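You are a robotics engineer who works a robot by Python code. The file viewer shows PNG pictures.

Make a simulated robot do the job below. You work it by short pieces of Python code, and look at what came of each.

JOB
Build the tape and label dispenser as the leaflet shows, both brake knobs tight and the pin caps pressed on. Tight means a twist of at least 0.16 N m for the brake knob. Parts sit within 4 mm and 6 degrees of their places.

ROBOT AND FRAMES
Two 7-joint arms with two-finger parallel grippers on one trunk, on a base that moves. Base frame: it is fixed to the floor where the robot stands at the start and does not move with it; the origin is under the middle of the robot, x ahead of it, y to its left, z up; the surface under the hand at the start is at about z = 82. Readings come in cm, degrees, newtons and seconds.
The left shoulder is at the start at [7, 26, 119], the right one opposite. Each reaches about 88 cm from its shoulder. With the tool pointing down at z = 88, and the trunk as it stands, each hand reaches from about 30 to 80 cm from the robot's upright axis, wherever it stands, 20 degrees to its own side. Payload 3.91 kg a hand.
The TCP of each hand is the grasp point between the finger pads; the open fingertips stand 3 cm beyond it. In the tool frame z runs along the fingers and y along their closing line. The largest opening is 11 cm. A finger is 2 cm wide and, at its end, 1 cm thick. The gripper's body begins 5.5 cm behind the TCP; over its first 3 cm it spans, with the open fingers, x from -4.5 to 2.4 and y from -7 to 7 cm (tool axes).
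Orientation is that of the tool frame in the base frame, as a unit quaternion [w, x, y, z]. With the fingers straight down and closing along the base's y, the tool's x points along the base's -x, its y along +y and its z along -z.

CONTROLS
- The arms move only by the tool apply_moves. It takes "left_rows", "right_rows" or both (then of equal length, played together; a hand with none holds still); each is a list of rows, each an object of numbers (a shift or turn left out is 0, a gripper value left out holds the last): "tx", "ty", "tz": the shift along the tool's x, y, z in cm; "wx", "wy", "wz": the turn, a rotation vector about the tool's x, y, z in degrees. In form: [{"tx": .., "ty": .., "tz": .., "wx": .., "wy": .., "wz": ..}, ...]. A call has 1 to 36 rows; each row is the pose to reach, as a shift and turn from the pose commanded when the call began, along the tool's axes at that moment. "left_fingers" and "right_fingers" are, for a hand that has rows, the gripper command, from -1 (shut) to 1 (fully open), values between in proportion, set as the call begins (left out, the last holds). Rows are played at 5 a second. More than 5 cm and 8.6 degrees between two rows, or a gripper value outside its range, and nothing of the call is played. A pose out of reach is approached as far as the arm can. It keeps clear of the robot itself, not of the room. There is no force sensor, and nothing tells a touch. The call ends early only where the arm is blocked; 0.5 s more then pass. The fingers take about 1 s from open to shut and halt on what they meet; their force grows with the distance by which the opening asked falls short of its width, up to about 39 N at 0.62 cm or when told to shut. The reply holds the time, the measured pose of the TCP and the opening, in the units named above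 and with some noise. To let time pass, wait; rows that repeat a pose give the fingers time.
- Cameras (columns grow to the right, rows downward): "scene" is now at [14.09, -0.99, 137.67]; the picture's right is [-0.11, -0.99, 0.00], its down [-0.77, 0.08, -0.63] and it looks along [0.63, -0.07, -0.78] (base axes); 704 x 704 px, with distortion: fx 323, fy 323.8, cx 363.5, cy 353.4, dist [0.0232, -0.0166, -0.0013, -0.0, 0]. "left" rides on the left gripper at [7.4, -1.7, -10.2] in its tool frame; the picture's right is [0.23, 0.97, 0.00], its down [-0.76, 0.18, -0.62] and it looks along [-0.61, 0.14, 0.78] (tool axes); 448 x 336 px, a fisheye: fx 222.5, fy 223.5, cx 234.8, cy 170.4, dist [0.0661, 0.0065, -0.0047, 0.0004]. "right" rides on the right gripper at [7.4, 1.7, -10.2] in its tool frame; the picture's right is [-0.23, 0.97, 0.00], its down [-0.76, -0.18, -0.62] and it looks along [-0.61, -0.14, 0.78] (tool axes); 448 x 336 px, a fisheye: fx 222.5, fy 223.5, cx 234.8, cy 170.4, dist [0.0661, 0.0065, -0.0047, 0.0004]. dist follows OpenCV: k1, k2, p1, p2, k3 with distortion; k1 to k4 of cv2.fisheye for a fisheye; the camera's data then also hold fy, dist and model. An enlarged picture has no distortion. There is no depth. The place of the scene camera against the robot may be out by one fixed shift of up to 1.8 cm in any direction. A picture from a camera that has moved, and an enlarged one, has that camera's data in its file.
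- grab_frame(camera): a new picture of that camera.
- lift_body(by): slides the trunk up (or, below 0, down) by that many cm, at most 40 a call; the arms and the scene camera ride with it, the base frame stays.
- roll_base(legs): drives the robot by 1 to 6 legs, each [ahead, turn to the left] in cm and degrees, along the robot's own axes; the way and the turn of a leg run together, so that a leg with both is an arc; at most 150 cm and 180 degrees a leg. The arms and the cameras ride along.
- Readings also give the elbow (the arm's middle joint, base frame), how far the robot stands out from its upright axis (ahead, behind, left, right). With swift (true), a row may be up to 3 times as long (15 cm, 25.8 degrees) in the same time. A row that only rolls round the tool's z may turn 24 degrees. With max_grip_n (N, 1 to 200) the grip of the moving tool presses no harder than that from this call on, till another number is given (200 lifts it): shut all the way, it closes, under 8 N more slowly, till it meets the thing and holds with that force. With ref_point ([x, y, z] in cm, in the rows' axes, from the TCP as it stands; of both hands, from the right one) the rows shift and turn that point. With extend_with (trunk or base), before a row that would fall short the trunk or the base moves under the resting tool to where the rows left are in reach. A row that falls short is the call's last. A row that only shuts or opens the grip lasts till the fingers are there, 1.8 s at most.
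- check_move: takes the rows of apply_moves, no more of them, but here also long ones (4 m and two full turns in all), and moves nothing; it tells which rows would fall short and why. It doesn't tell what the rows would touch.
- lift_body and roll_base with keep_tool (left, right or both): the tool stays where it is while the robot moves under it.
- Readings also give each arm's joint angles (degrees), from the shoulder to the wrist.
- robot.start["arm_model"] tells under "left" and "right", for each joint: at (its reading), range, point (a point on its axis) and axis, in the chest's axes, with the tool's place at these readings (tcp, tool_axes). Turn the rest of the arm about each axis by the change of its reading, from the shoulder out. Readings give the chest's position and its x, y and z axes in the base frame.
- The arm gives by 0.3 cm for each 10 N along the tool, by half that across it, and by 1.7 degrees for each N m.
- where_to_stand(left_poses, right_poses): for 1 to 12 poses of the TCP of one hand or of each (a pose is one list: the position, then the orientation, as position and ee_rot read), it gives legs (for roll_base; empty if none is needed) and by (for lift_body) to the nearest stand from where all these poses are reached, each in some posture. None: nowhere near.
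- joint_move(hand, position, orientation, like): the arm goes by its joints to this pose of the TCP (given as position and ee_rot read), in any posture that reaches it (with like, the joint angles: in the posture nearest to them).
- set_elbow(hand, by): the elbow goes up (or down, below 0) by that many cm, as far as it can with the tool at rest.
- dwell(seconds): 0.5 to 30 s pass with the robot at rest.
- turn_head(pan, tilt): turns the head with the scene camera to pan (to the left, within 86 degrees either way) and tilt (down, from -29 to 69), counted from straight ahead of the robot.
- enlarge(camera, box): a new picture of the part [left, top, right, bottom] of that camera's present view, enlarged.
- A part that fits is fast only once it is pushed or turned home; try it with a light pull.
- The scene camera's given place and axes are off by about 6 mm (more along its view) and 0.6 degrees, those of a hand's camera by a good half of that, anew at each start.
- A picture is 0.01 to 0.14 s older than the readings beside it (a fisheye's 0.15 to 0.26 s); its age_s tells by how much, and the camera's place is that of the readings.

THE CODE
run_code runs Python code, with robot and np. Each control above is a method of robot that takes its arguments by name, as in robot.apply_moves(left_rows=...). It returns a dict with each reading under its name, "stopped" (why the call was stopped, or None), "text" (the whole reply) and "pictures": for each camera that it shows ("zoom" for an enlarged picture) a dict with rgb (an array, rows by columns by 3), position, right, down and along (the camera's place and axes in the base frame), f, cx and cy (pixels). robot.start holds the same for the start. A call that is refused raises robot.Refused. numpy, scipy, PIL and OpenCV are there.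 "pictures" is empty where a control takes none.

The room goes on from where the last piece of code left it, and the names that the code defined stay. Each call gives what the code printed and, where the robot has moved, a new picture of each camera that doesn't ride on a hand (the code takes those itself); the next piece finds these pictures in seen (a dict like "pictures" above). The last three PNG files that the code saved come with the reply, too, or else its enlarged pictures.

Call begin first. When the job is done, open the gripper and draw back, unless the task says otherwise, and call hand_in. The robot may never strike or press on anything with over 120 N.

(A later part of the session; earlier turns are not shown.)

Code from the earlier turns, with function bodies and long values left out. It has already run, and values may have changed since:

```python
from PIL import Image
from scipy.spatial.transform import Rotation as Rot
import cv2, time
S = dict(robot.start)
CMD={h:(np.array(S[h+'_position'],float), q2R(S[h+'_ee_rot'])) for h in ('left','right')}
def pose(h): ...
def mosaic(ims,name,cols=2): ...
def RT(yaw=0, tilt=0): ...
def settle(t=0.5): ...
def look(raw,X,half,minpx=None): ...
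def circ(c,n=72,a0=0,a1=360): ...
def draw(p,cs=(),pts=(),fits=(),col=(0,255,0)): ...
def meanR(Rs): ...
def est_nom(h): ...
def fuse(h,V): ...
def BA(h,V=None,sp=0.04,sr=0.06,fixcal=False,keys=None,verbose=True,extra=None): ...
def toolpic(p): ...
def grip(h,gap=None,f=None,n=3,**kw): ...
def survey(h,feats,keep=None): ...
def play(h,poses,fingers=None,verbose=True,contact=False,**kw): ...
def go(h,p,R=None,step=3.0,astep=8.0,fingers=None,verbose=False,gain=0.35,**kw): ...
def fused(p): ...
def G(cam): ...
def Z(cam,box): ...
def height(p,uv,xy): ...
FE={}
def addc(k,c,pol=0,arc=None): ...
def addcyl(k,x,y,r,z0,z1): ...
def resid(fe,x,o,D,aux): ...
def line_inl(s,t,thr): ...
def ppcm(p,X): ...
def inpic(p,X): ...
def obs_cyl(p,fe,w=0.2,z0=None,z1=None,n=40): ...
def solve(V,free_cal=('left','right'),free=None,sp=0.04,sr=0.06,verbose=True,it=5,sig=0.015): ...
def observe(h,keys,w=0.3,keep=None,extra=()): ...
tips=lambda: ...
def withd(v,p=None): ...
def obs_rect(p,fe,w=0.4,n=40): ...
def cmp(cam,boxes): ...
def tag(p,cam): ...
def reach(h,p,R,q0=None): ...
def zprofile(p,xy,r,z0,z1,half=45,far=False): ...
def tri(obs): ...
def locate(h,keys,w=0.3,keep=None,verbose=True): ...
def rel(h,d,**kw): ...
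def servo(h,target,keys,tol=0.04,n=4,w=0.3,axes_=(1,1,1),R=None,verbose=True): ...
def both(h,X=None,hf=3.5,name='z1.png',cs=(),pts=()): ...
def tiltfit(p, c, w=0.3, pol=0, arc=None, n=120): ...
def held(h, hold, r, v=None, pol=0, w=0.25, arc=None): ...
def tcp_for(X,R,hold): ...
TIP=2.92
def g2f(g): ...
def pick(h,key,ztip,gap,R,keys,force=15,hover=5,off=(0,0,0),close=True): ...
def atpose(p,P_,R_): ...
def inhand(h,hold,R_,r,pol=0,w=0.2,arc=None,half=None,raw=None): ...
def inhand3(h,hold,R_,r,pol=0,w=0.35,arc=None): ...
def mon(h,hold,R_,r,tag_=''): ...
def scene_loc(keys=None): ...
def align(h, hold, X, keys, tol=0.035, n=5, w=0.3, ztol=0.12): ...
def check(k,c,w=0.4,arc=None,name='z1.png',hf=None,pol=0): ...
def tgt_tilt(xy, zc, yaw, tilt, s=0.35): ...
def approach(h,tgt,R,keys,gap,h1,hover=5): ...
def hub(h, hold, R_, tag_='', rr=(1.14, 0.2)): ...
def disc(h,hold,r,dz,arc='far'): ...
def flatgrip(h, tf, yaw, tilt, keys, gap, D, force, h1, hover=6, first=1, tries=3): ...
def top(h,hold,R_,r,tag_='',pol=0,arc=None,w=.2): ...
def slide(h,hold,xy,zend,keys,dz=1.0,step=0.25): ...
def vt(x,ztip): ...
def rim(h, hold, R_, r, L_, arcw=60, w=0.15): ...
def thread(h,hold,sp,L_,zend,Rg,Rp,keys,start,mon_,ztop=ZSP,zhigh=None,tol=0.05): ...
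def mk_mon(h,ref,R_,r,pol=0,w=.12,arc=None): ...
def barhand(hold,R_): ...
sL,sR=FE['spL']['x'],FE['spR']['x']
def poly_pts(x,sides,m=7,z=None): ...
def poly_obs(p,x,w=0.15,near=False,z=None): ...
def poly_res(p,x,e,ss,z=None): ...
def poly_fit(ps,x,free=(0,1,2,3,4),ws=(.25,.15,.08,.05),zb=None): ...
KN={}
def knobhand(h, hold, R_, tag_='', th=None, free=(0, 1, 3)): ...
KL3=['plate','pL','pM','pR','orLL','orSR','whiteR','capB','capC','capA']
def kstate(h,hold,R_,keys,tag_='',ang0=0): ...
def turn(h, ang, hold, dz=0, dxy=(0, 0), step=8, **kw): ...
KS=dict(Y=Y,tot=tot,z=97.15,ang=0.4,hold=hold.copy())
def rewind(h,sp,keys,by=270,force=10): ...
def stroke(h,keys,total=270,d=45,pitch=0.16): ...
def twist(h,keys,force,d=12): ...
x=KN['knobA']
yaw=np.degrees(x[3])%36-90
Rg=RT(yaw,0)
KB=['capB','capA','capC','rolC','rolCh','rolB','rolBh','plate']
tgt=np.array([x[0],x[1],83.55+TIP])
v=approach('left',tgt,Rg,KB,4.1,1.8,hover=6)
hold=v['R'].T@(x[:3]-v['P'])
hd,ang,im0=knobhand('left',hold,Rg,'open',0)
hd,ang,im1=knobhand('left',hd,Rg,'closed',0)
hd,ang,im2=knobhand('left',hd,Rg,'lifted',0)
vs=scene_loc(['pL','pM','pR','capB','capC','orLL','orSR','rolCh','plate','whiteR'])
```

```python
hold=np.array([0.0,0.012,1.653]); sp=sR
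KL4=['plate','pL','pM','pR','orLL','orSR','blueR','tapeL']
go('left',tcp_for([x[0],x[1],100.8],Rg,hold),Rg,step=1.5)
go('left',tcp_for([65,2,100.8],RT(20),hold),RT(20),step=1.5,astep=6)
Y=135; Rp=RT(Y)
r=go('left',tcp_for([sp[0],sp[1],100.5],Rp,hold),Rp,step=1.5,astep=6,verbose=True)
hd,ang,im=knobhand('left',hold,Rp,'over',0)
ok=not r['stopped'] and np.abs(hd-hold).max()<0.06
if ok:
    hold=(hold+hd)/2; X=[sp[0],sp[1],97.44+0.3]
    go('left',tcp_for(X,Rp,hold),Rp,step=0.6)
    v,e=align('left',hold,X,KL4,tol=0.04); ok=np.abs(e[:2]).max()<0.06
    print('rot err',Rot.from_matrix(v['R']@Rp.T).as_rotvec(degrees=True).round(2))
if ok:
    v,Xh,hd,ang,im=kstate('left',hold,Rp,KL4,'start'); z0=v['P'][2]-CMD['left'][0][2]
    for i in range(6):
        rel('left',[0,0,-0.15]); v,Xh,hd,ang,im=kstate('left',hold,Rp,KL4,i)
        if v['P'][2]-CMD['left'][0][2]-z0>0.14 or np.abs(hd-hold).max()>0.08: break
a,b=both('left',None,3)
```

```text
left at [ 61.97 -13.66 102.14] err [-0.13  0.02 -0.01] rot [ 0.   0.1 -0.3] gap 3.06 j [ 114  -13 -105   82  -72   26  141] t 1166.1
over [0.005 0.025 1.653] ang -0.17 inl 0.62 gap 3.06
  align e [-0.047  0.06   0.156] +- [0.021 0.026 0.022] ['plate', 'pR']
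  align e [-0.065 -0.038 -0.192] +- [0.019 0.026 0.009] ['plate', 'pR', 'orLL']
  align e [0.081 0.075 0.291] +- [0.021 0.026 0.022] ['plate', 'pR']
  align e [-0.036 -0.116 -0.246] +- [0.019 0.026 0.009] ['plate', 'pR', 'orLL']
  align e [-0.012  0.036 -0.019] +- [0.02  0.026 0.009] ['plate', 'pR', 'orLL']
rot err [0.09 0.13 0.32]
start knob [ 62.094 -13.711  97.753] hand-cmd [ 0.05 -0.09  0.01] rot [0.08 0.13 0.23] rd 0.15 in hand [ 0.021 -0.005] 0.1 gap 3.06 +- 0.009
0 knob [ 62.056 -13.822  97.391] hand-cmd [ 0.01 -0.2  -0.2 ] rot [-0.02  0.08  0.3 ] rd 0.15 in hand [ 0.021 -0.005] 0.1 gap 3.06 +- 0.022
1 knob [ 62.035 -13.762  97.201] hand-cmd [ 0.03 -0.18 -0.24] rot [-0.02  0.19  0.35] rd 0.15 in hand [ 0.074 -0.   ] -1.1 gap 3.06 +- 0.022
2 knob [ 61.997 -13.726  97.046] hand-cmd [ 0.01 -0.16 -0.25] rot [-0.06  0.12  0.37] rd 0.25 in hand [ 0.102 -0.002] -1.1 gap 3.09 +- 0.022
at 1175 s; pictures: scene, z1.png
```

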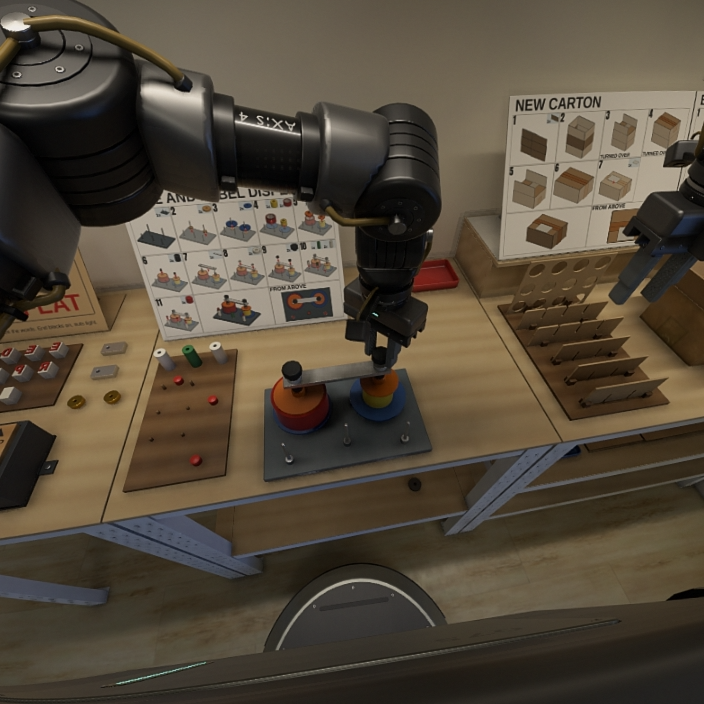

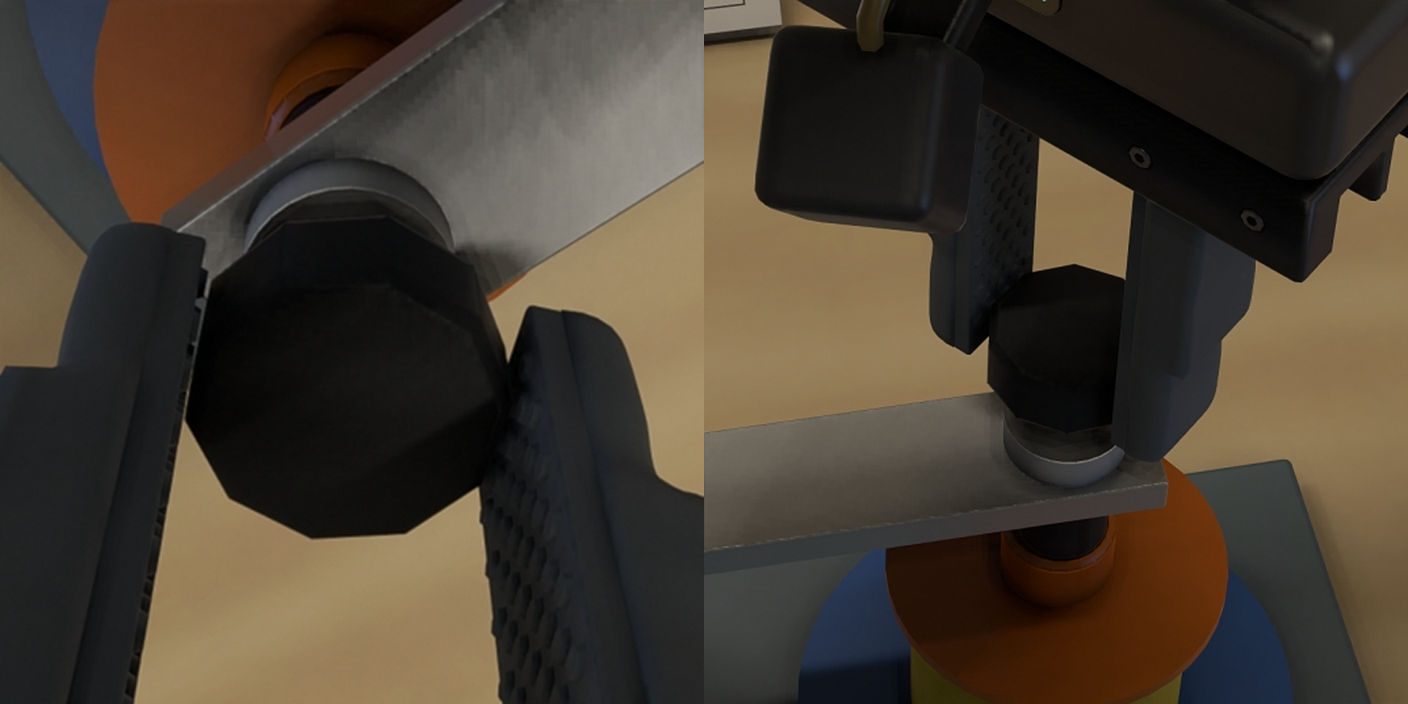

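```python
FE['orSRn']=dict(t='c',x=FE['orSR']['x'].copy(),pol=0,arc='near'); FE['orLLn']=dict(t='c',x=FE['orLL']['x'].copy(),pol=0,arc=None)
keep=[]; KL4=['pL','pM','pR','orLLn','orSRn','tapeL']
v=locate('left',KL4,keep=keep); print(v['P']-CMD['left'][0],pose('left')[0]-CMD['left'][0])
v=locate('left',KL4+['plate'],keep=keep)
hd,ang,im=knobhand('left',hold,Rp,'now',0); print(v['P']+v['R']@hd)
SK=['pL','pM','pR','capB','capC','capA','orLL','rolCh','rolC']
vs=scene_loc(); b=withd(vs,look(withd(vs),[*sR[:2],97],2.2))
xk,ob,nb,fr_=poly_fit([b],[*sR[:2],97.28,np.radians(135+90),1.504],free=(0,1,3),ws=(.15,.08,.05),zb=1.15); print(xk.round(3),fr_,sR)
mosaic([keep[-1] if keep[-1].shape[1]==448 else v['raw']['rgb']]+keep[:3]+[cv2.resize(draw(b,fits=[dict(e=ob[0][0]),dict(e=nb[0][0])]),(448,448)),im],'z1.png',3)
```

```text
loc [ 62.114 -13.676  99.031] d [ 0.04 -0.03  0.02] +- [0.02  0.02  0.031] {'pR': 0.007, 'orSRn': 0.012}
[ 0.05185354 -0.04182899  0.08266454] [ 0.06762055  0.07453689 -0.01812946]
  loc [ 62.131 -13.695  98.82 ] d [ 0.09 -0.04 -0.17] +- [0.019 0.019 0.022] {'pR': 0.007, 'orSRn': 0.051, 'plate': 0.068}
now [ 0.103 -0.002  1.653] ang -1.05 inl 0.7 gap 3.09
[ 62.04988628 -13.62822891  97.1675819 ]
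[ 62.105 -13.682  97.28    3.914   1.504] 0.7333333333333333 [ 62.11123512 -13.66665573   0.39286334]
at 1175 s; pictures: z1.png
```

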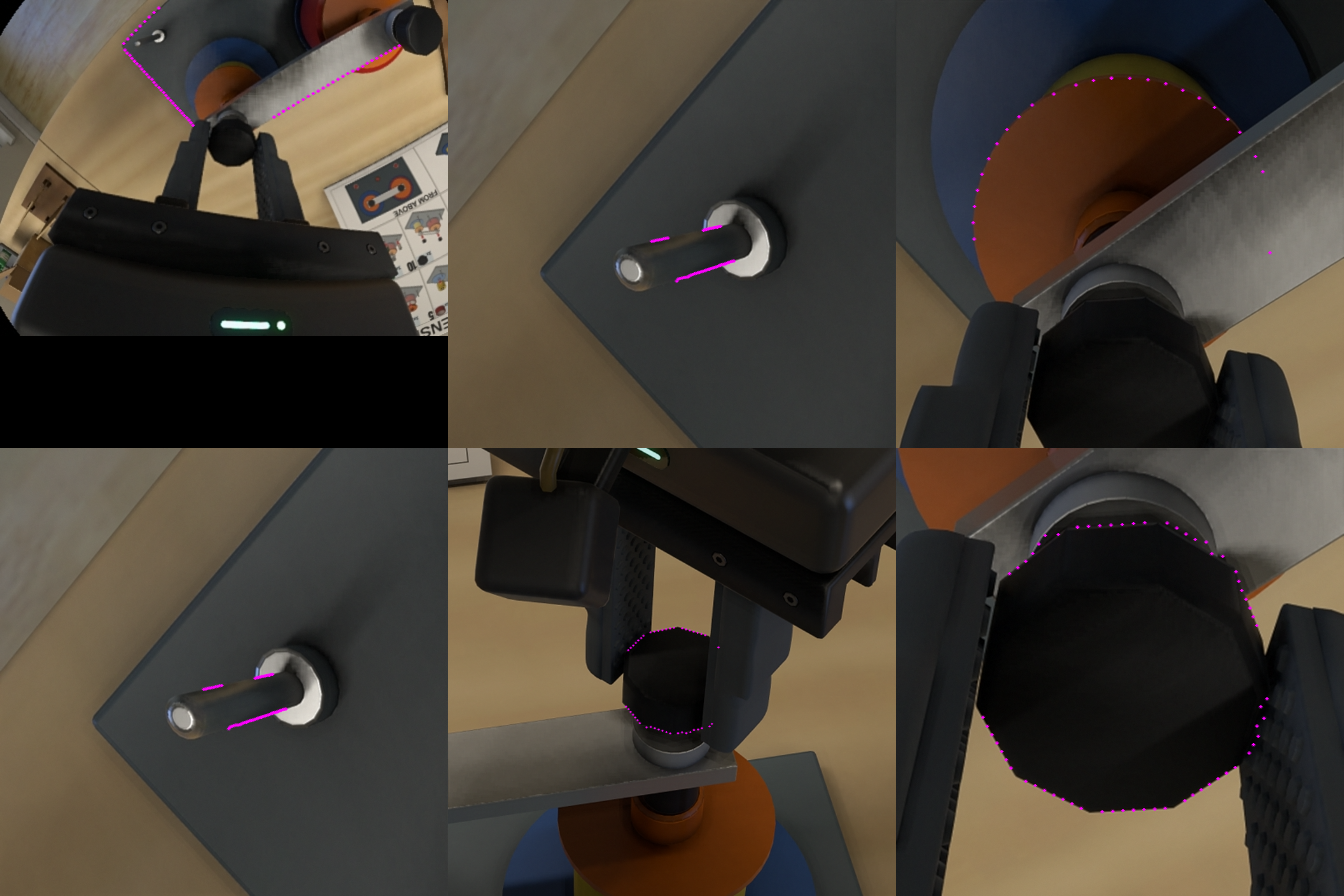

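```python
KL4=['pL','pM','pR','orLLn','orSRn','tapeL','blueR']
hold=np.array([0.07,0.0,1.70])
rel('left',[0,0,-0.1])
v,Xh,hd,ang,im=kstate('left',hold,Rp,KL4,'start')
KS=dict(Y=135,tot=0,z=97.28,ang=ang,hold=hold.copy(),g=S['left_finger_gap'])
ok=stroke('left',KL4,pitch=0.15)
rel('left',[0,0,0.3]); v,Xh,hd,ang,im=kstate('left',hold,RT(KS['Y']),KL4,'pull')
rel('left',[0,0,-0.24]); v,Xh,hd,ang,im=kstate('left',hold,RT(KS['Y']),KL4,'back')
a,b=both('left',None,3)
```

```text
start knob [ 62.08  -13.618  97.347] hand-cmd [ 0.06 -0.04  0.2 ] rot [ 0.06 -0.03  0.15] rd 0.15 in hand [0.065 0.01 ] -1.2 gap 3.09 +- 0.031
45 knob [ 62.111 -13.624  97.291] hand-cmd [ 0.09 -0.02  0.16] rot [-0.12 -0.16  0.08] rd 0.16 in hand [0.057 0.005] -1.0 gap 3.09 +- 0.018
90 knob [ 62.114 -13.635  97.294] hand-cmd [ 0.1  -0.01  0.18] rot [-0.24 -0.33 -0.03] rd -0.16 in hand [0.041 0.014] -0.9 gap 3.09 +- 0.03
135 knob [ 62.116 -13.645  97.27 ] hand-cmd [ 0.11 -0.04  0.18] rot [-0.34 -0.27  0.03] rd 0.04 in hand [0.051 0.014] 0.1 gap 3.08 +- 0.015
180 knob [ 62.087 -13.655  97.167] hand-cmd [ 0.09 -0.07  0.09] rot [ 0.03 -0.31 -0.07] rd -0.11 in hand [0.05  0.016] 0.6 gap 3.11 +- 0.015
225 knob [ 62.087 -13.615  97.171] hand-cmd [ 0.09 -0.03  0.12] rot [-0.21 -0.23  0.07] rd 0.08 in hand [0.06  0.023] 2.7 gap 3.11 +- 0.031
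resistance: slip 2.1 lag 0.07
pull knob [ 62.108 -13.592  97.111] hand-cmd [ 0.11 -0.01 -0.24] rot [-0.24 -0.16  0.08] rd 0.08 in hand [0.06  0.023] 2.9 gap 3.11 +- 0.03
back knob [ 62.1   -13.596  97.117] hand-cmd [ 0.1  -0.01  0.  ] rot [-0.29 -0.19  0.12] rd 0.08 in hand [0.067 0.023] 2.7 gap 3.11 +- 0.03
at 1189 s; pictures: scene, z1.png
```

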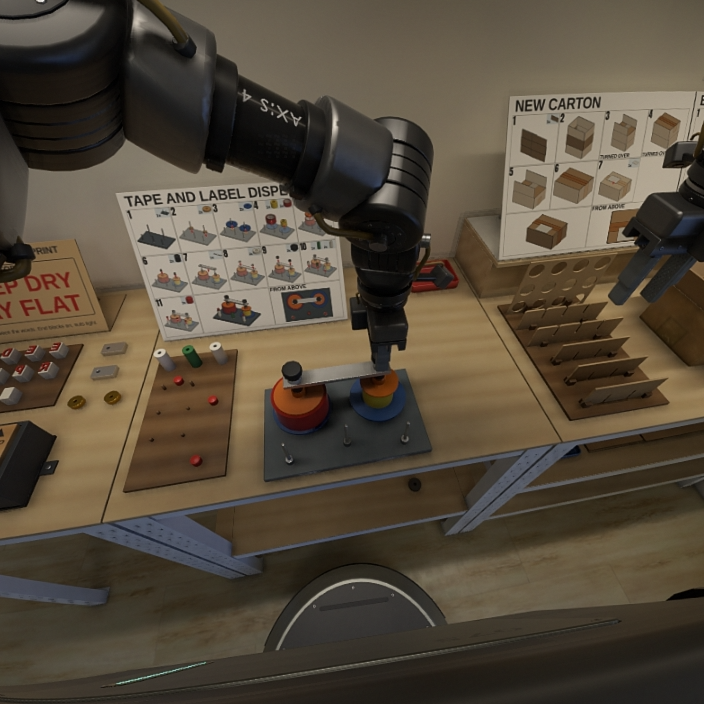

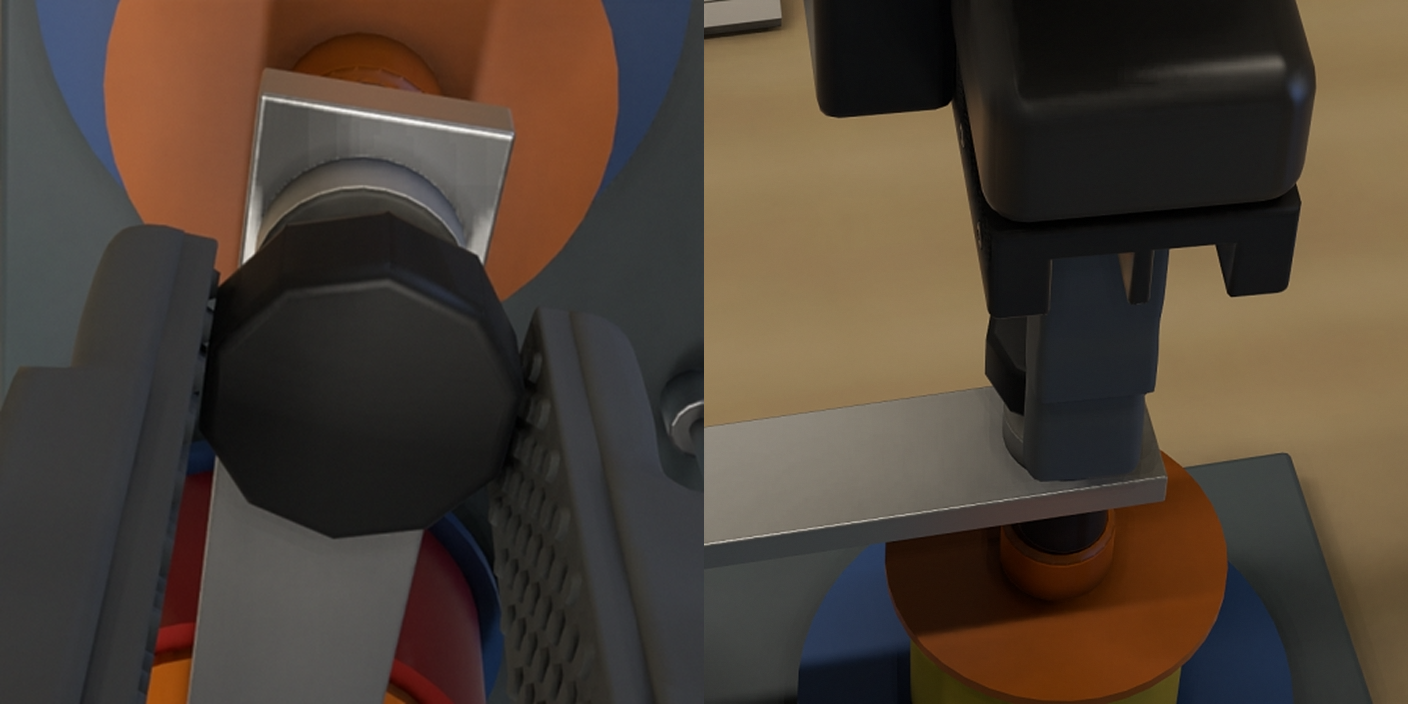

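```python
def stroke(h,keys,total=270,d=45,pitch=0.13,thr=4):
    done=0
    while done<total-1:
        dd=min(d,total-done); r=turn(h,dd,KS['hold'],dz=-pitch*dd/360); KS['Y']-=dd; done+=dd
        v,Xh,hd,ang,im=kstate(h,KS['hold'],RT(KS['Y']),keys,round(KS['tot']+dd),KS['ang']); KS['im']=im
        yl=Rot.from_matrix(v['R']@CMD[h][1].T).as_rotvec(degrees=True)[2]; da=(ang-KS['ang']+18)%36-18; KS['ang']=ang; KS['tot']+=dd-da
        KS['z']=97.28-0.133*KS['tot']/360
        if r['stopped'] or abs(da)>thr or yl>0.55: print('resistance: slip',round(da,1),'lag',round(yl,2)); return False
    return True
KS['z']=97.19
for k in range(6):
    rewind('left',sR,KL4,by=135-KS['Y'],force=13)
    ok=stroke('left',KL4,d=67.5 if KS['tot']<1000 else 22.5)
    if not ok: break
a,b=both('left',None,3)
```

```text
open 4.39
  align e [ 0.128 -0.058  0.086] +- [0.019 0.02  0.03 ] ['pR', 'orSRn']
  align e [-0.02  -0.044 -0.036] +- [0.019 0.02  0.03 ] ['pR', 'orSRn']
regrip [0.055 0.012 1.698] ang -6.25 inl 0.75 gap 3.1
hold [0.037 0.014 1.698]
292 knob [ 62.108 -13.668  97.182] hand-cmd [-0.02 -0.14  0.  ] rot [-0.02  0.05  0.15] rd 0.25 in hand [0.05  0.011] -6.7 gap 3.1 +- 0.018
360 knob [ 62.137 -13.667  97.177] hand-cmd [ 0.   -0.12  0.02] rot [-0.15  0.06  0.17] rd 0.15 in hand [0.05  0.017] -6.0 gap 3.1 +- 0.015
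427 knob [ 62.131 -13.69   97.177] hand-cmd [-0.   -0.14  0.05] rot [-0.01  0.09 -0.27] rd -0.31 in hand [0.057 0.012] -6.4 gap 3.09 +- 0.031
495 knob [ 62.099 -13.683  97.149] hand-cmd [-0.   -0.11  0.04] rot [-0.28  0.1   0.02] rd -0.05 in hand [0.071 0.009] -6.5 gap 3.09 +- 0.014
open 4.38
  align e [-0.057 -0.137 -0.086] +- [0.019 0.02  0.03 ] ['pR', 'orSRn']
  align e [0.039 0.008 0.074] +- [0.019 0.02  0.03 ] ['pR', 'orSRn']
regrip [0.028 0.013 1.643] ang 11.59 inl 0.93 gap 3.08
hold [0.046 0.01  1.643]
563 knob [ 62.109 -13.709  97.03 ] hand-cmd [ 0.04 -0.08 -0.02] rot [ 0.08  0.12 -0.16] rd -0.01 in hand [0.03  0.011] 11.4 gap 3.08 +- 0.018
630 knob [ 62.1   -13.658  97.054] hand-cmd [ 0.03 -0.03  0.03] rot [-0.   -0.14 -0.19] rd -0.31 in hand [0.033 0.016] 11.3 gap 3.08 +- 0.015
698 knob [ 62.119 -13.66   96.999] hand-cmd [ 0.05 -0.05 -0.  ] rot [ 0.   -0.05 -0.13] rd -0.15 in hand [0.036 0.014] 11.4 gap 3.08 +- 0.019
766 knob [ 62.137 -13.653  96.989] hand-cmd [ 0.05 -0.04  0.01] rot [-0.03  0.02  0.05] rd 0.1 in hand [0.036 0.014] 11.4 gap 3.08 +- 0.014
open 4.38
  align e [-0.057 -0.044 -0.079] +- [0.02  0.02  0.032] ['pR', 'orSRn']
  align e [ 0.004 -0.    -0.032] +- [0.02  0.02  0.033] ['pR', 'orSRn']
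regrip [-0.01   0.008  1.572] ang -6.32 inl 0.88 gap 3.09
hold [-4.600e-02 -1.000e-03  1.572e+00]
833 knob [ 62.11  -13.647  96.992] hand-cmd [-0.01 -0.01  0.05] rot [ 0.07 -0.1  -0.13] rd -0.01 in hand [-0.012  0.008] -6.6 gap 3.09 +- 0.018
901 knob [ 62.129 -13.645  97.007] hand-cmd [0.   0.04 0.09] rot [-0.1  -0.07 -0.16] rd -0.19 in hand [-0.013  0.009] -6.1 gap 3.09 +- 0.015
968 knob [ 62.144 -13.683  96.941] hand-cmd [0.04 0.02 0.05] rot [0.15 0.06 0.25] rd 0.26 in hand [-0.007  0.003] -6.6 gap 3.09 +- 0.019
1036 knob [ 62.099 -13.692  96.939] hand-cmd [0.04 0.   0.07] rot [ 0.01 -0.06  0.07] rd 0.2 in hand [-0.001  0.005] -6.4 gap 3.09 +- 0.014
open 4.37
  align e [0.016 0.101 0.318] +- [0.018 0.019 0.021] ['pR', 'orSRn', 'blueR']
  align e [ 0.035 -0.009 -0.246] +- [0.019 0.02  0.03 ] ['pR', 'orSRn']
  align e [-0.05   0.016  0.172] +- [0.017 0.018 0.021] ['pR', 'orSRn', 'blueR']
  align e [-0.049 -0.007 -0.229] +- [0.019 0.02  0.03 ] ['pR', 'orSRn']
regrip [ 0.148 -0.004  1.656] ang 11.85 inl 0.6 gap 3.06
hold [0.05  0.024 1.656]
1058 knob [ 62.035 -13.563  97.083] hand-cmd [ 0.06 -0.09  0.06] rot [-0.18 -0.13  0.23] rd 0.26 in hand [ 0.149 -0.007] 12.1 gap 3.06 +- 0.019
1080 knob [ 62.1   -13.543  97.05 ] hand-cmd [ 0.08 -0.09  0.04] rot [-0.25 -0.05 -0.16] rd -0.08 in hand [ 0.147 -0.002] 11.8 gap 3.06 +- 0.018
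1103 knob [ 62.12  -13.533  97.072] hand-cmd [ 0.06 -0.08  0.07] rot [-0.37 -0.09 -0.19] rd -0.17 in hand [ 0.147 -0.005] 12.0 gap 3.06 +- 0.029
1125 knob [ 62.183 -13.543  97.07 ] hand-cmd [ 0.09 -0.07  0.07] rot [-0.33  0.02 -0.01] rd -0.16 in hand [0.146 0.003] 11.6 gap 3.06 +- 0.03
1148 knob [ 62.234 -13.587  97.076] hand-cmd [ 0.11 -0.09  0.09] rot [-0.31 -0.07  0.22] rd 0.27 in hand [0.148 0.004] 12.2 gap 3.06 +- 0.014
1170 knob [ 62.238 -13.644  97.05 ] hand-cmd [ 0.08 -0.12  0.07] rot [-0.18 -0.32 -0.16] rd -0.19 in hand [0.158 0.003] 12.2 gap 3.06 +- 0.015
1193 knob [ 62.255 -13.694  97.051] hand-cmd [ 0.1  -0.12  0.08] rot [-0.36  0.07 -0.03] rd -0.06 in hand [0.161 0.005] 11.9 gap 3.06 +- 0.018
1215 knob [ 62.214 -13.76   97.035] hand-cmd [ 0.06 -0.14  0.07] rot [-0.19 -0.27  0.16] rd -0.0 in hand [0.172 0.001] 11.7 gap 3.06 +- 0.015
1238 knob [ 62.172 -13.801  97.027] hand-cmd [ 0.04 -0.14  0.07] rot [-0.36 -0.37 -0.04] rd 0.01 in hand [ 0.18  -0.003] 12.0 gap 3.06 +- 0.019
1260 knob [ 62.135 -13.808  97.022] hand-cmd [ 0.05 -0.12  0.07] rot [-0.32 -0.2   0.16] rd 0.16 in hand [ 0.192 -0.008] 11.6 gap 3.06 +- 0.03
1283 knob [ 62.054 -13.809  97.127] hand-cmd [ 0.03 -0.12  0.18] rot [-0.14 -0.32  0.04] rd 0.09 in hand [ 0.194 -0.004] 11.2 gap 3.06 +- 0.03
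1306 knob [ 62.006 -13.782  97.014] hand-cmd [ 0.04 -0.12  0.08] rot [-0.08 -0.29  0.02] rd -0.05 in hand [ 0.193 -0.003] 11.0 gap 3.06 +- 0.014
open 4.36
  align e [-0.012 -0.104 -0.097] +- [0.019 0.02  0.03 ] ['pR', 'orSRn']
  align e [-0.001  0.014 -0.037] +- [0.019 0.02  0.029] ['pR', 'orSRn']
regrip [-0.01   0.013  1.69 ] ang -6.07 inl 0.91 gap 3.05
hold [-0.006  0.007  1.69 ]
1329 knob [ 62.115 -13.666  96.809] hand-cmd [ 0.02 -0.03  0.01] rot [-0.19  0.04  0.1 ] rd 0.1 in hand [-0.011  0.008] -6.0 gap 3.05 +- 0.03
1351 knob [ 62.113 -13.686  96.76 ] hand-cmd [ 0.02 -0.06 -0.03] rot [0.02 0.07 0.05] rd 0.0 in hand [-0.011  0.01 ] -6.2 gap 3.05 +- 0.03
1374 knob [ 62.122 -13.671  96.774] hand-cmd [ 0.03 -0.04 -0.  ] rot [-0.03  0.13  0.05] rd 0.09 in hand [-0.01   0.014] -6.3 gap 3.06 +- 0.018
1397 knob [ 62.1   -13.659  96.787] hand-cmd [ 0.01 -0.02  0.02] rot [-0.03  0.12  0.29] rd 0.2 in hand [-0.01   0.017] -6.1 gap 3.06 +- 0.03
1419 knob [ 62.106 -13.665  96.77 ] hand-cmd [ 0.02 -0.03  0.01] rot [0.04 0.03 0.18] rd 0.02 in hand [-0.01   0.017] -6.0 gap 3.05 +- 0.013
1441 knob [ 62.088 -13.687  96.729] hand-cmd [-0.12 -0.06 -0.03] rot [ 0.29 -0.15  0.2 ] rd 0.15 in hand [0.101 0.015] 0.0 gap 3.06 +- 0.014
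resistance: slip 6.0 lag 0.2
at 1301 s; pictures: scene, z1.png
```

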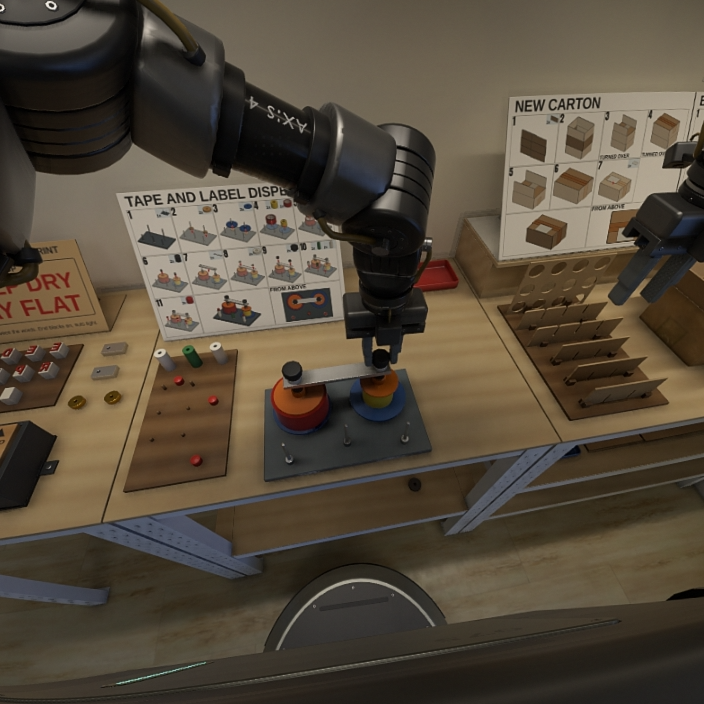

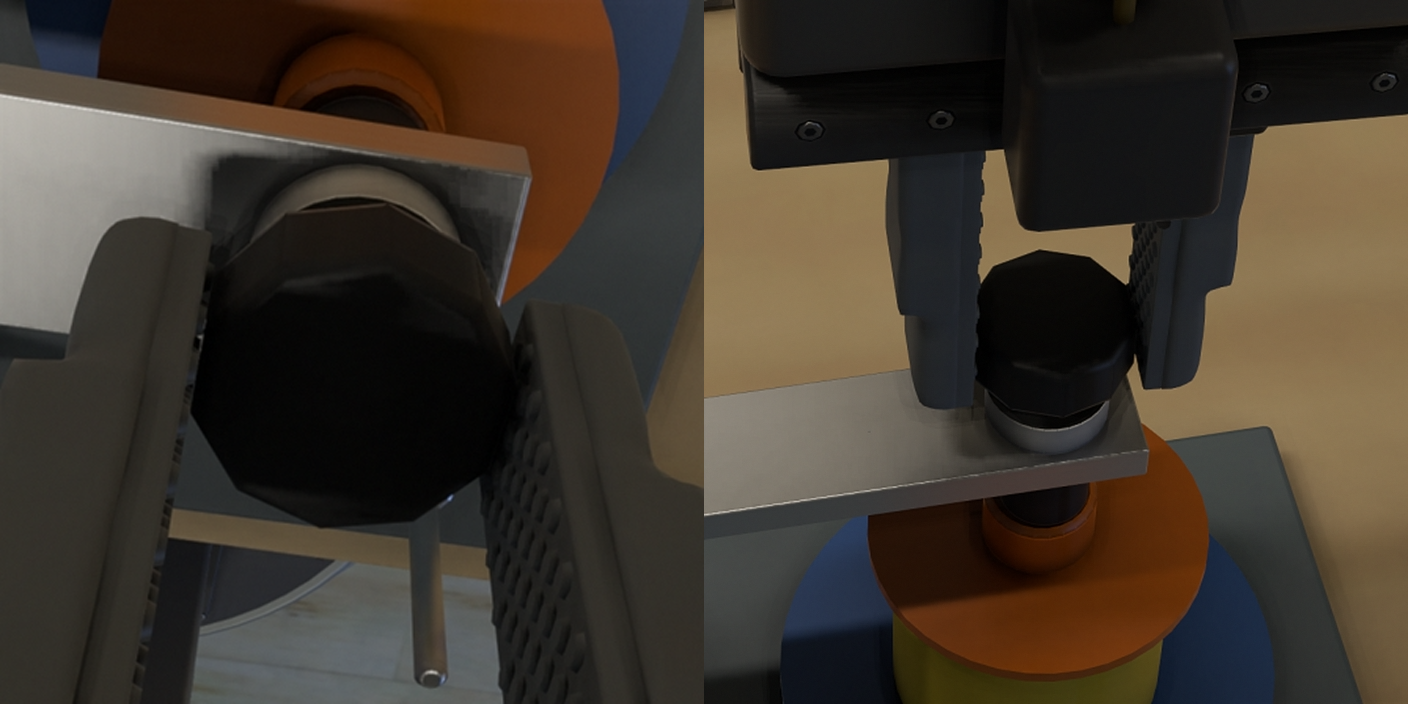

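```python
KL4=['pL','pM','pR','orLLn','orSRn','tapeL']
for F_ in (16,16,22,22,22): twist('left',KL4,F_)
a,b=both('left',None,3)
```

```text
F16 knob [ 62.116 -13.649  96.805] hand-cmd [-0.02 -0.01  0.05] rot [ 0.06 -0.    0.69] rd 0.67 in hand [0.038 0.01 ] 8.3 gap 3.04 +- 0.017
   slipped 8.4 of 12 -> knob turned 3.6 | plate yaw vs robot -0.02 shift [-0.05 -0.01]
F16 knob [ 62.128 -13.666  96.767] hand-cmd [ 0.01 -0.03  0.01] rot [0.14 0.23 0.44] rd 0.49 in hand [0.031 0.009] 13.1 gap 3.04 +- 0.018
   slipped 4.3 of 12 -> knob turned 7.7 | plate yaw vs robot -0.03 shift [-0.06  0.01]
F22 knob [ 62.116 -13.661  96.777] hand-cmd [ 0.01 -0.02  0.02] rot [-0.16 -0.16  0.48] rd 0.39 in hand [0.008 0.008] -10.4 gap 3.02 +- 0.016
   slipped 13.0 of 12 -> knob turned -1.0 | plate yaw vs robot 0.03 shift [0.01 0.03]
F22 knob [ 62.119 -13.675  96.831] hand-cmd [-0.04  0.04  0.08] rot [-0.15 -0.13  0.67] rd 0.64 in hand [0.095 0.016] 0.7 gap 3.02 +- 0.033
   slipped 11.0 of 12 -> knob turned 1.0 | plate yaw vs robot 0.01 shift [-0.  0.]
F22 knob [ 62.142 -13.675  96.841] hand-cmd [0.01 0.02 0.09] rot [-0.07 -0.03  0.79] rd 0.84 in hand [0.07  0.009] 12.3 gap 3.02 +- 0.032
   slipped 11.5 of 12 -> knob turned 0.5 | plate yaw vs robot 0.07 shift [-0.03  0.01]
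at 1315 s; pictures: scene, z1.png
```

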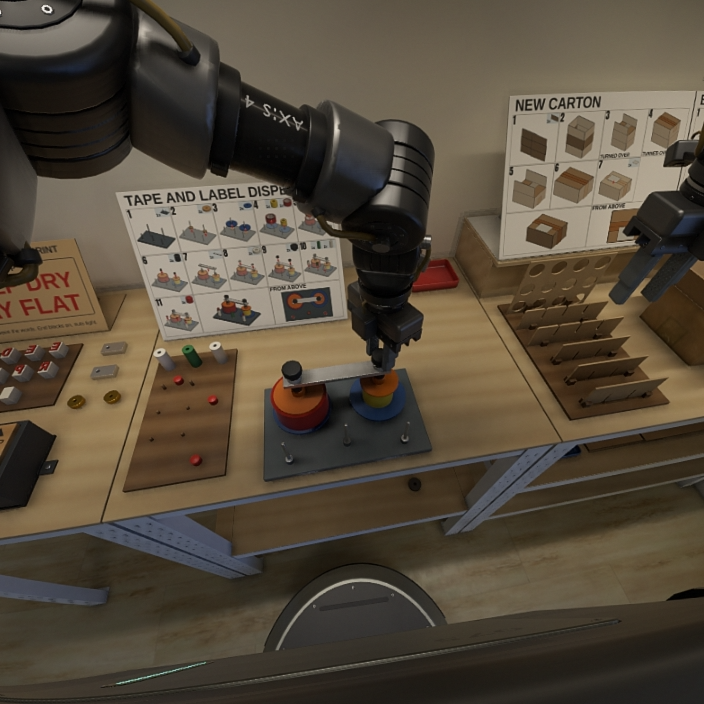

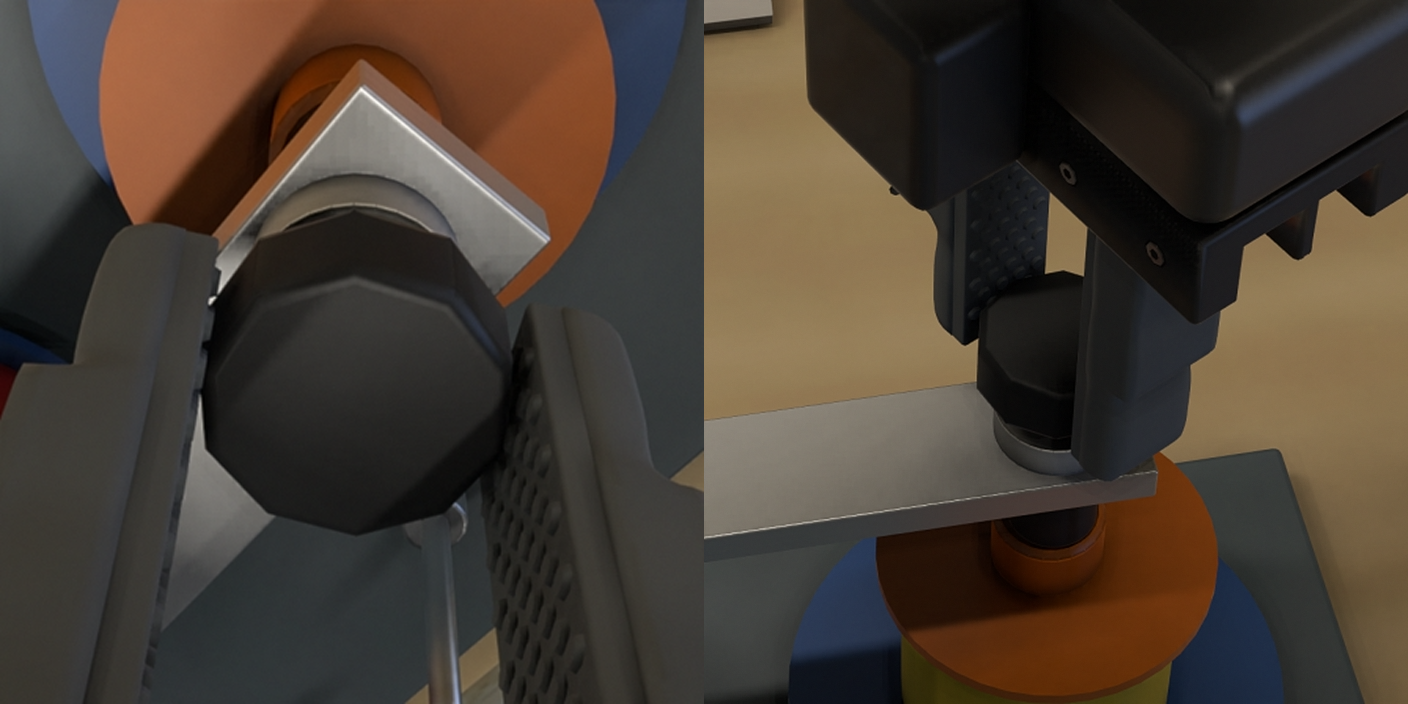

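```python
print(grip('left',4.6)); v=locate('left',KL4); print('free lag',Rot.from_matrix(v['R']@CMD['left'][1].T).as_rotvec(degrees=True).round(2))
rel('left',[0,0,4.5],step=1.0)
go('left',[68,16,102],RT(-64),fingers=g2f(3.2))
for k in ('pL','pM','pR'):
    for t in (0,15):
        for z_ in (91,97): print(k,t,z_,reach('left',[*FE[k]['x'][:2],z_],RT(-90,t)))
b=look(G('scene'),[61,-6.5,92],11); Image.fromarray(b['rgb']).save('z1.png')
```

```text
4.64
  loc [ 62.144 -13.652  98.514] d [0.01 0.   0.01] +- [0.019 0.019 0.03 ] {'pM': 0.035, 'pR': 0.009, 'orSRn': 0.013}
free lag [ 0.03  0.03 -0.06]
pL 0 91 ([111, 4, -120, 129, -55, 0, -61], np.float64(0.0), [58, 21, 131])
pL 0 97 ([119, 7, -115, 131, -56, 9, -60], np.float64(0.0), [56, 23, 136])
pL 15 91 ([107, 17, -120, 133, -47, -9, -70], np.float64(0.0), [58, 29, 128])
pL 15 97 ([115, 18, -115, 136, -48, -1, -66], np.float64(0.0), [56, 30, 134])
pM 0 91 ([110, -8, -117, 112, -55, 8, -62], np.float64(0.0), [57, 13, 130])
pM 0 97 ([117, -6, -112, 114, -56, 15, -61], np.float64(0.0), [56, 14, 135])
pM 15 91 ([106, 2, -116, 119, -47, -4, -67], np.float64(0.0), [59, 20, 128])
pM 15 97 ([114, 4, -111, 121, -48, 4, -63], np.float64(0.0), [57, 21, 133])
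pR 0 91 ([95, -18, -99, 92, -79, 4, -70], np.float64(0.3), [57, 6, 122])
pR 0 97 ([104, -18, -96, 93, -79, 13, -68], np.float64(0.1), [56, 6, 127])
pR 15 91 ([105, -12, -113, 105, -47, 1, -63], np.float64(0.0), [57, 10, 128])
pR 15 97 ([113, -10, -108, 107, -49, 8, -60], np.float64(0.0), [56, 11, 132])
at 1322 s; pictures: scene, z1.png
```

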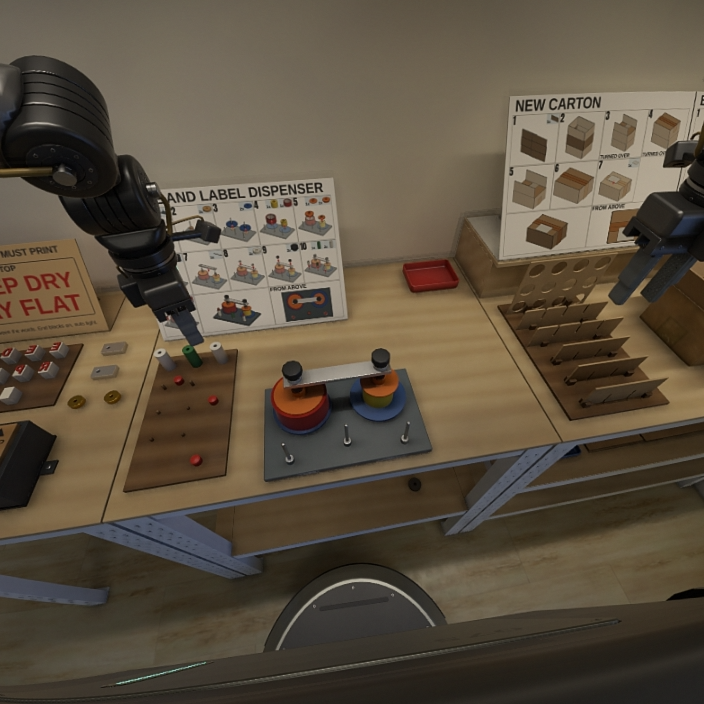

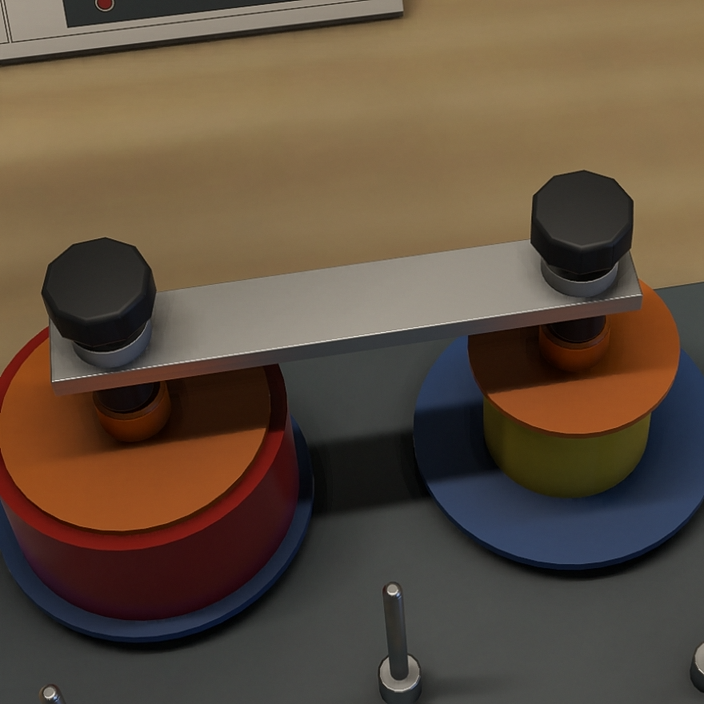

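```python
raw=G('scene')
Image.fromarray(raw['rgb']).save('z0.png')
a=look(raw,[68,22,85],14); b=look(raw,[56,-7,88],16)
mosaic([a['rgb'],b['rgb']],'z1.png')
c=look(raw,[88,12,98],26)
Image.fromarray(c['rgb']).save('z2.png')
for k in ['rolA','rolB','rolC','rolAh','capA','capB','capC','pL','pM','pR']: print(k,{kk:(np.round(vv,3) if isinstance(vv,np.ndarray) else vv) for kk,vv in FE[k].items()})
```

```text
rolA {'t': 'c', 'x': array([74.961, 28.507, 87.689,  1.095]), 'pol': 0, 'arc': 'far'}
rolB {'t': 'c', 'x': array([75.27 , 23.211, 87.699,  1.096]), 'pol': 0, 'arc': 'far'}
rolC {'t': 'c', 'x': array([75.569, 17.912, 87.699,  1.092]), 'pol': 0, 'arc': 'far'}
rolAh {'t': 'c', 'x': array([74.964, 28.506, 87.693,  0.355]), 'pol': 1, 'arc': None}
capA {'t': 'c', 'x': array([70.751, 25.625, 84.072,  0.798]), 'pol': 0, 'arc': 'far'}
capB {'t': 'c', 'x': array([65.253, 17.957, 84.068,  0.798]), 'pol': 0, 'arc': 'far'}
capC {'t': 'c', 'x': array([53.475, 18.699, 84.084,  0.791]), 'pol': 0, 'arc': 'far'}
pL {'t': 'y', 'x': array([51.537,  2.845,  0.297]), 'z0': 85.3, 'z1': 89}
pM {'t': 'y', 'x': array([53.626, -7.037,  0.295]), 'z0': 85.3, 'z1': 89}
pR {'t': 'y', 'x': array([ 52.934, -17.107,   0.293]), 'z0': 85.3, 'z1': 89}
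at 1322 s; pictures: z0.png, z1.png, z2.png
```

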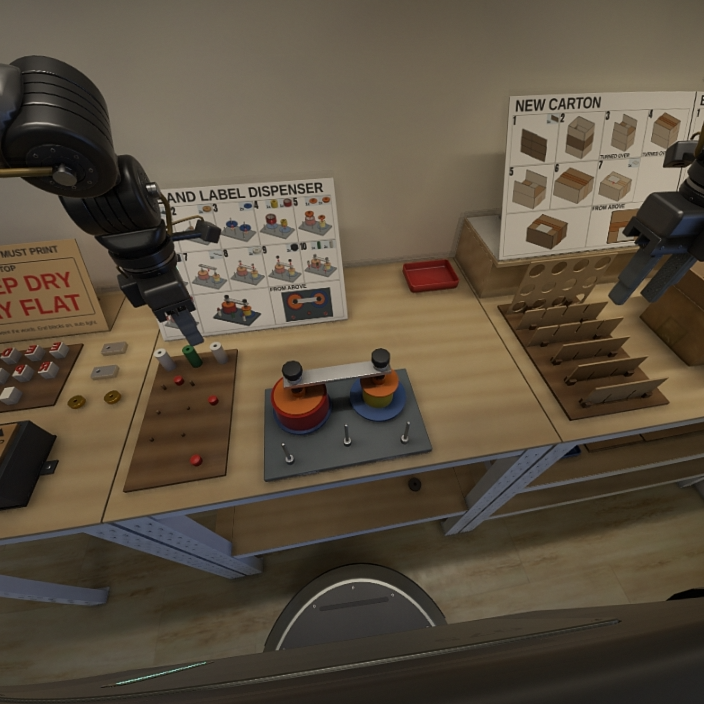

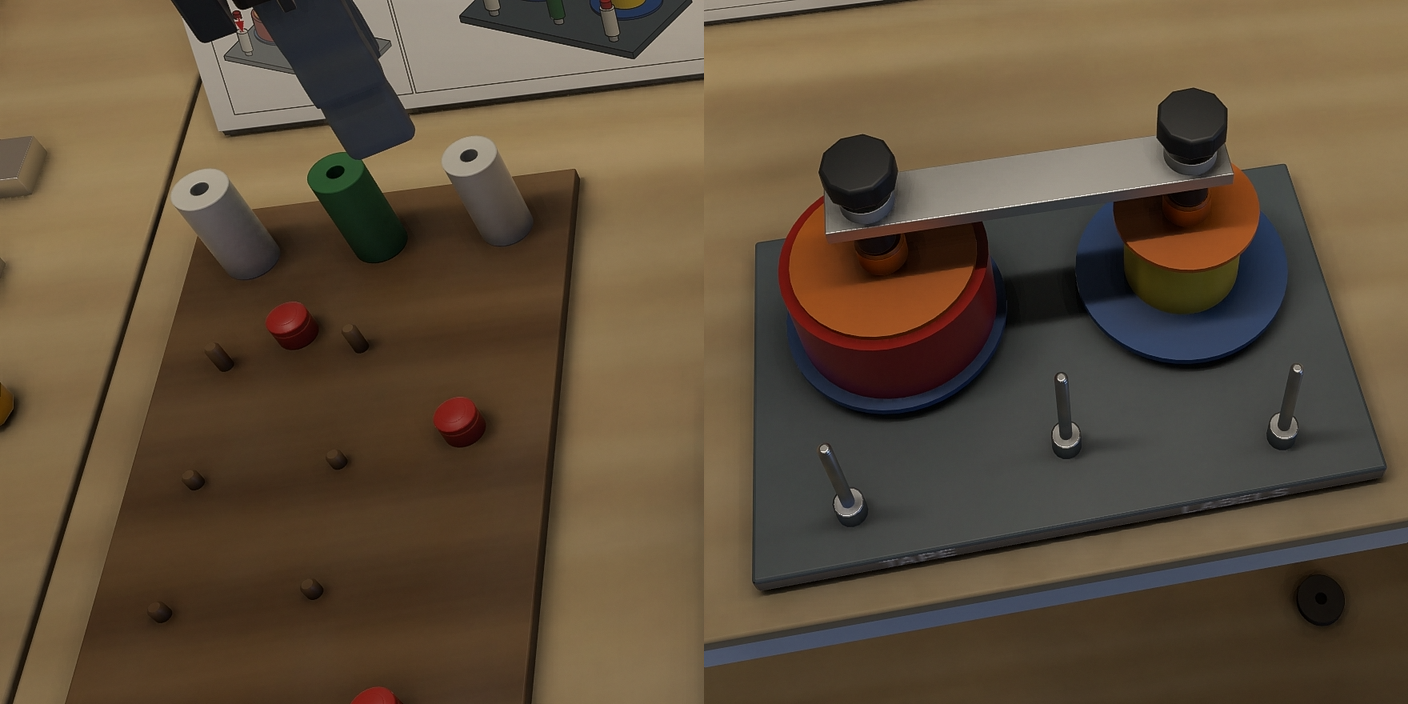

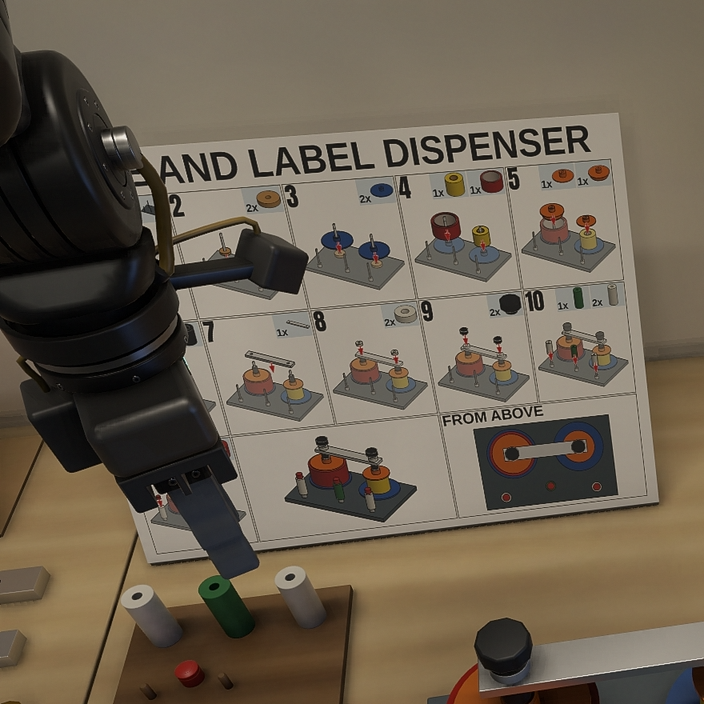

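```python
h='left'
KR=['rolC','rolCh','rolB','rolBh','rolA','rolAh','capA','capB']
v,yaw=flatgrip(h,vt(FE['rolCh']['x'],85.9),-64,0,KR,3.2,2.19,8,2.6,first=-1,tries=2,hover=7)
print(v['P'],yaw)
hold=v['R'].T@(FE['rolCh']['x'][:3]-v['P']); print(hold)
both(h)
```

```text
servo e [ 0.058 -0.047 -0.139] +- [0.011 0.012 0.019] ['rolC', 'rolCh', 'capA', 'capB']
  servo e [ 0.023 -0.006  0.026] +- [0.011 0.012 0.019] ['rolC', 'rolCh', 'capA', 'capB']
  servo e [-0.056  0.009  0.047] +- [0.01  0.017 0.022] ['rolC', 'rolCh', 'capB']
yaw -64 gap 2.0 flat 2.02
[75.62781955 17.90654672 88.7734083 ] -64
[-0.03121483  0.04713669  1.0750166 ]
at 1332 s; pictures: scene, z1.png
```

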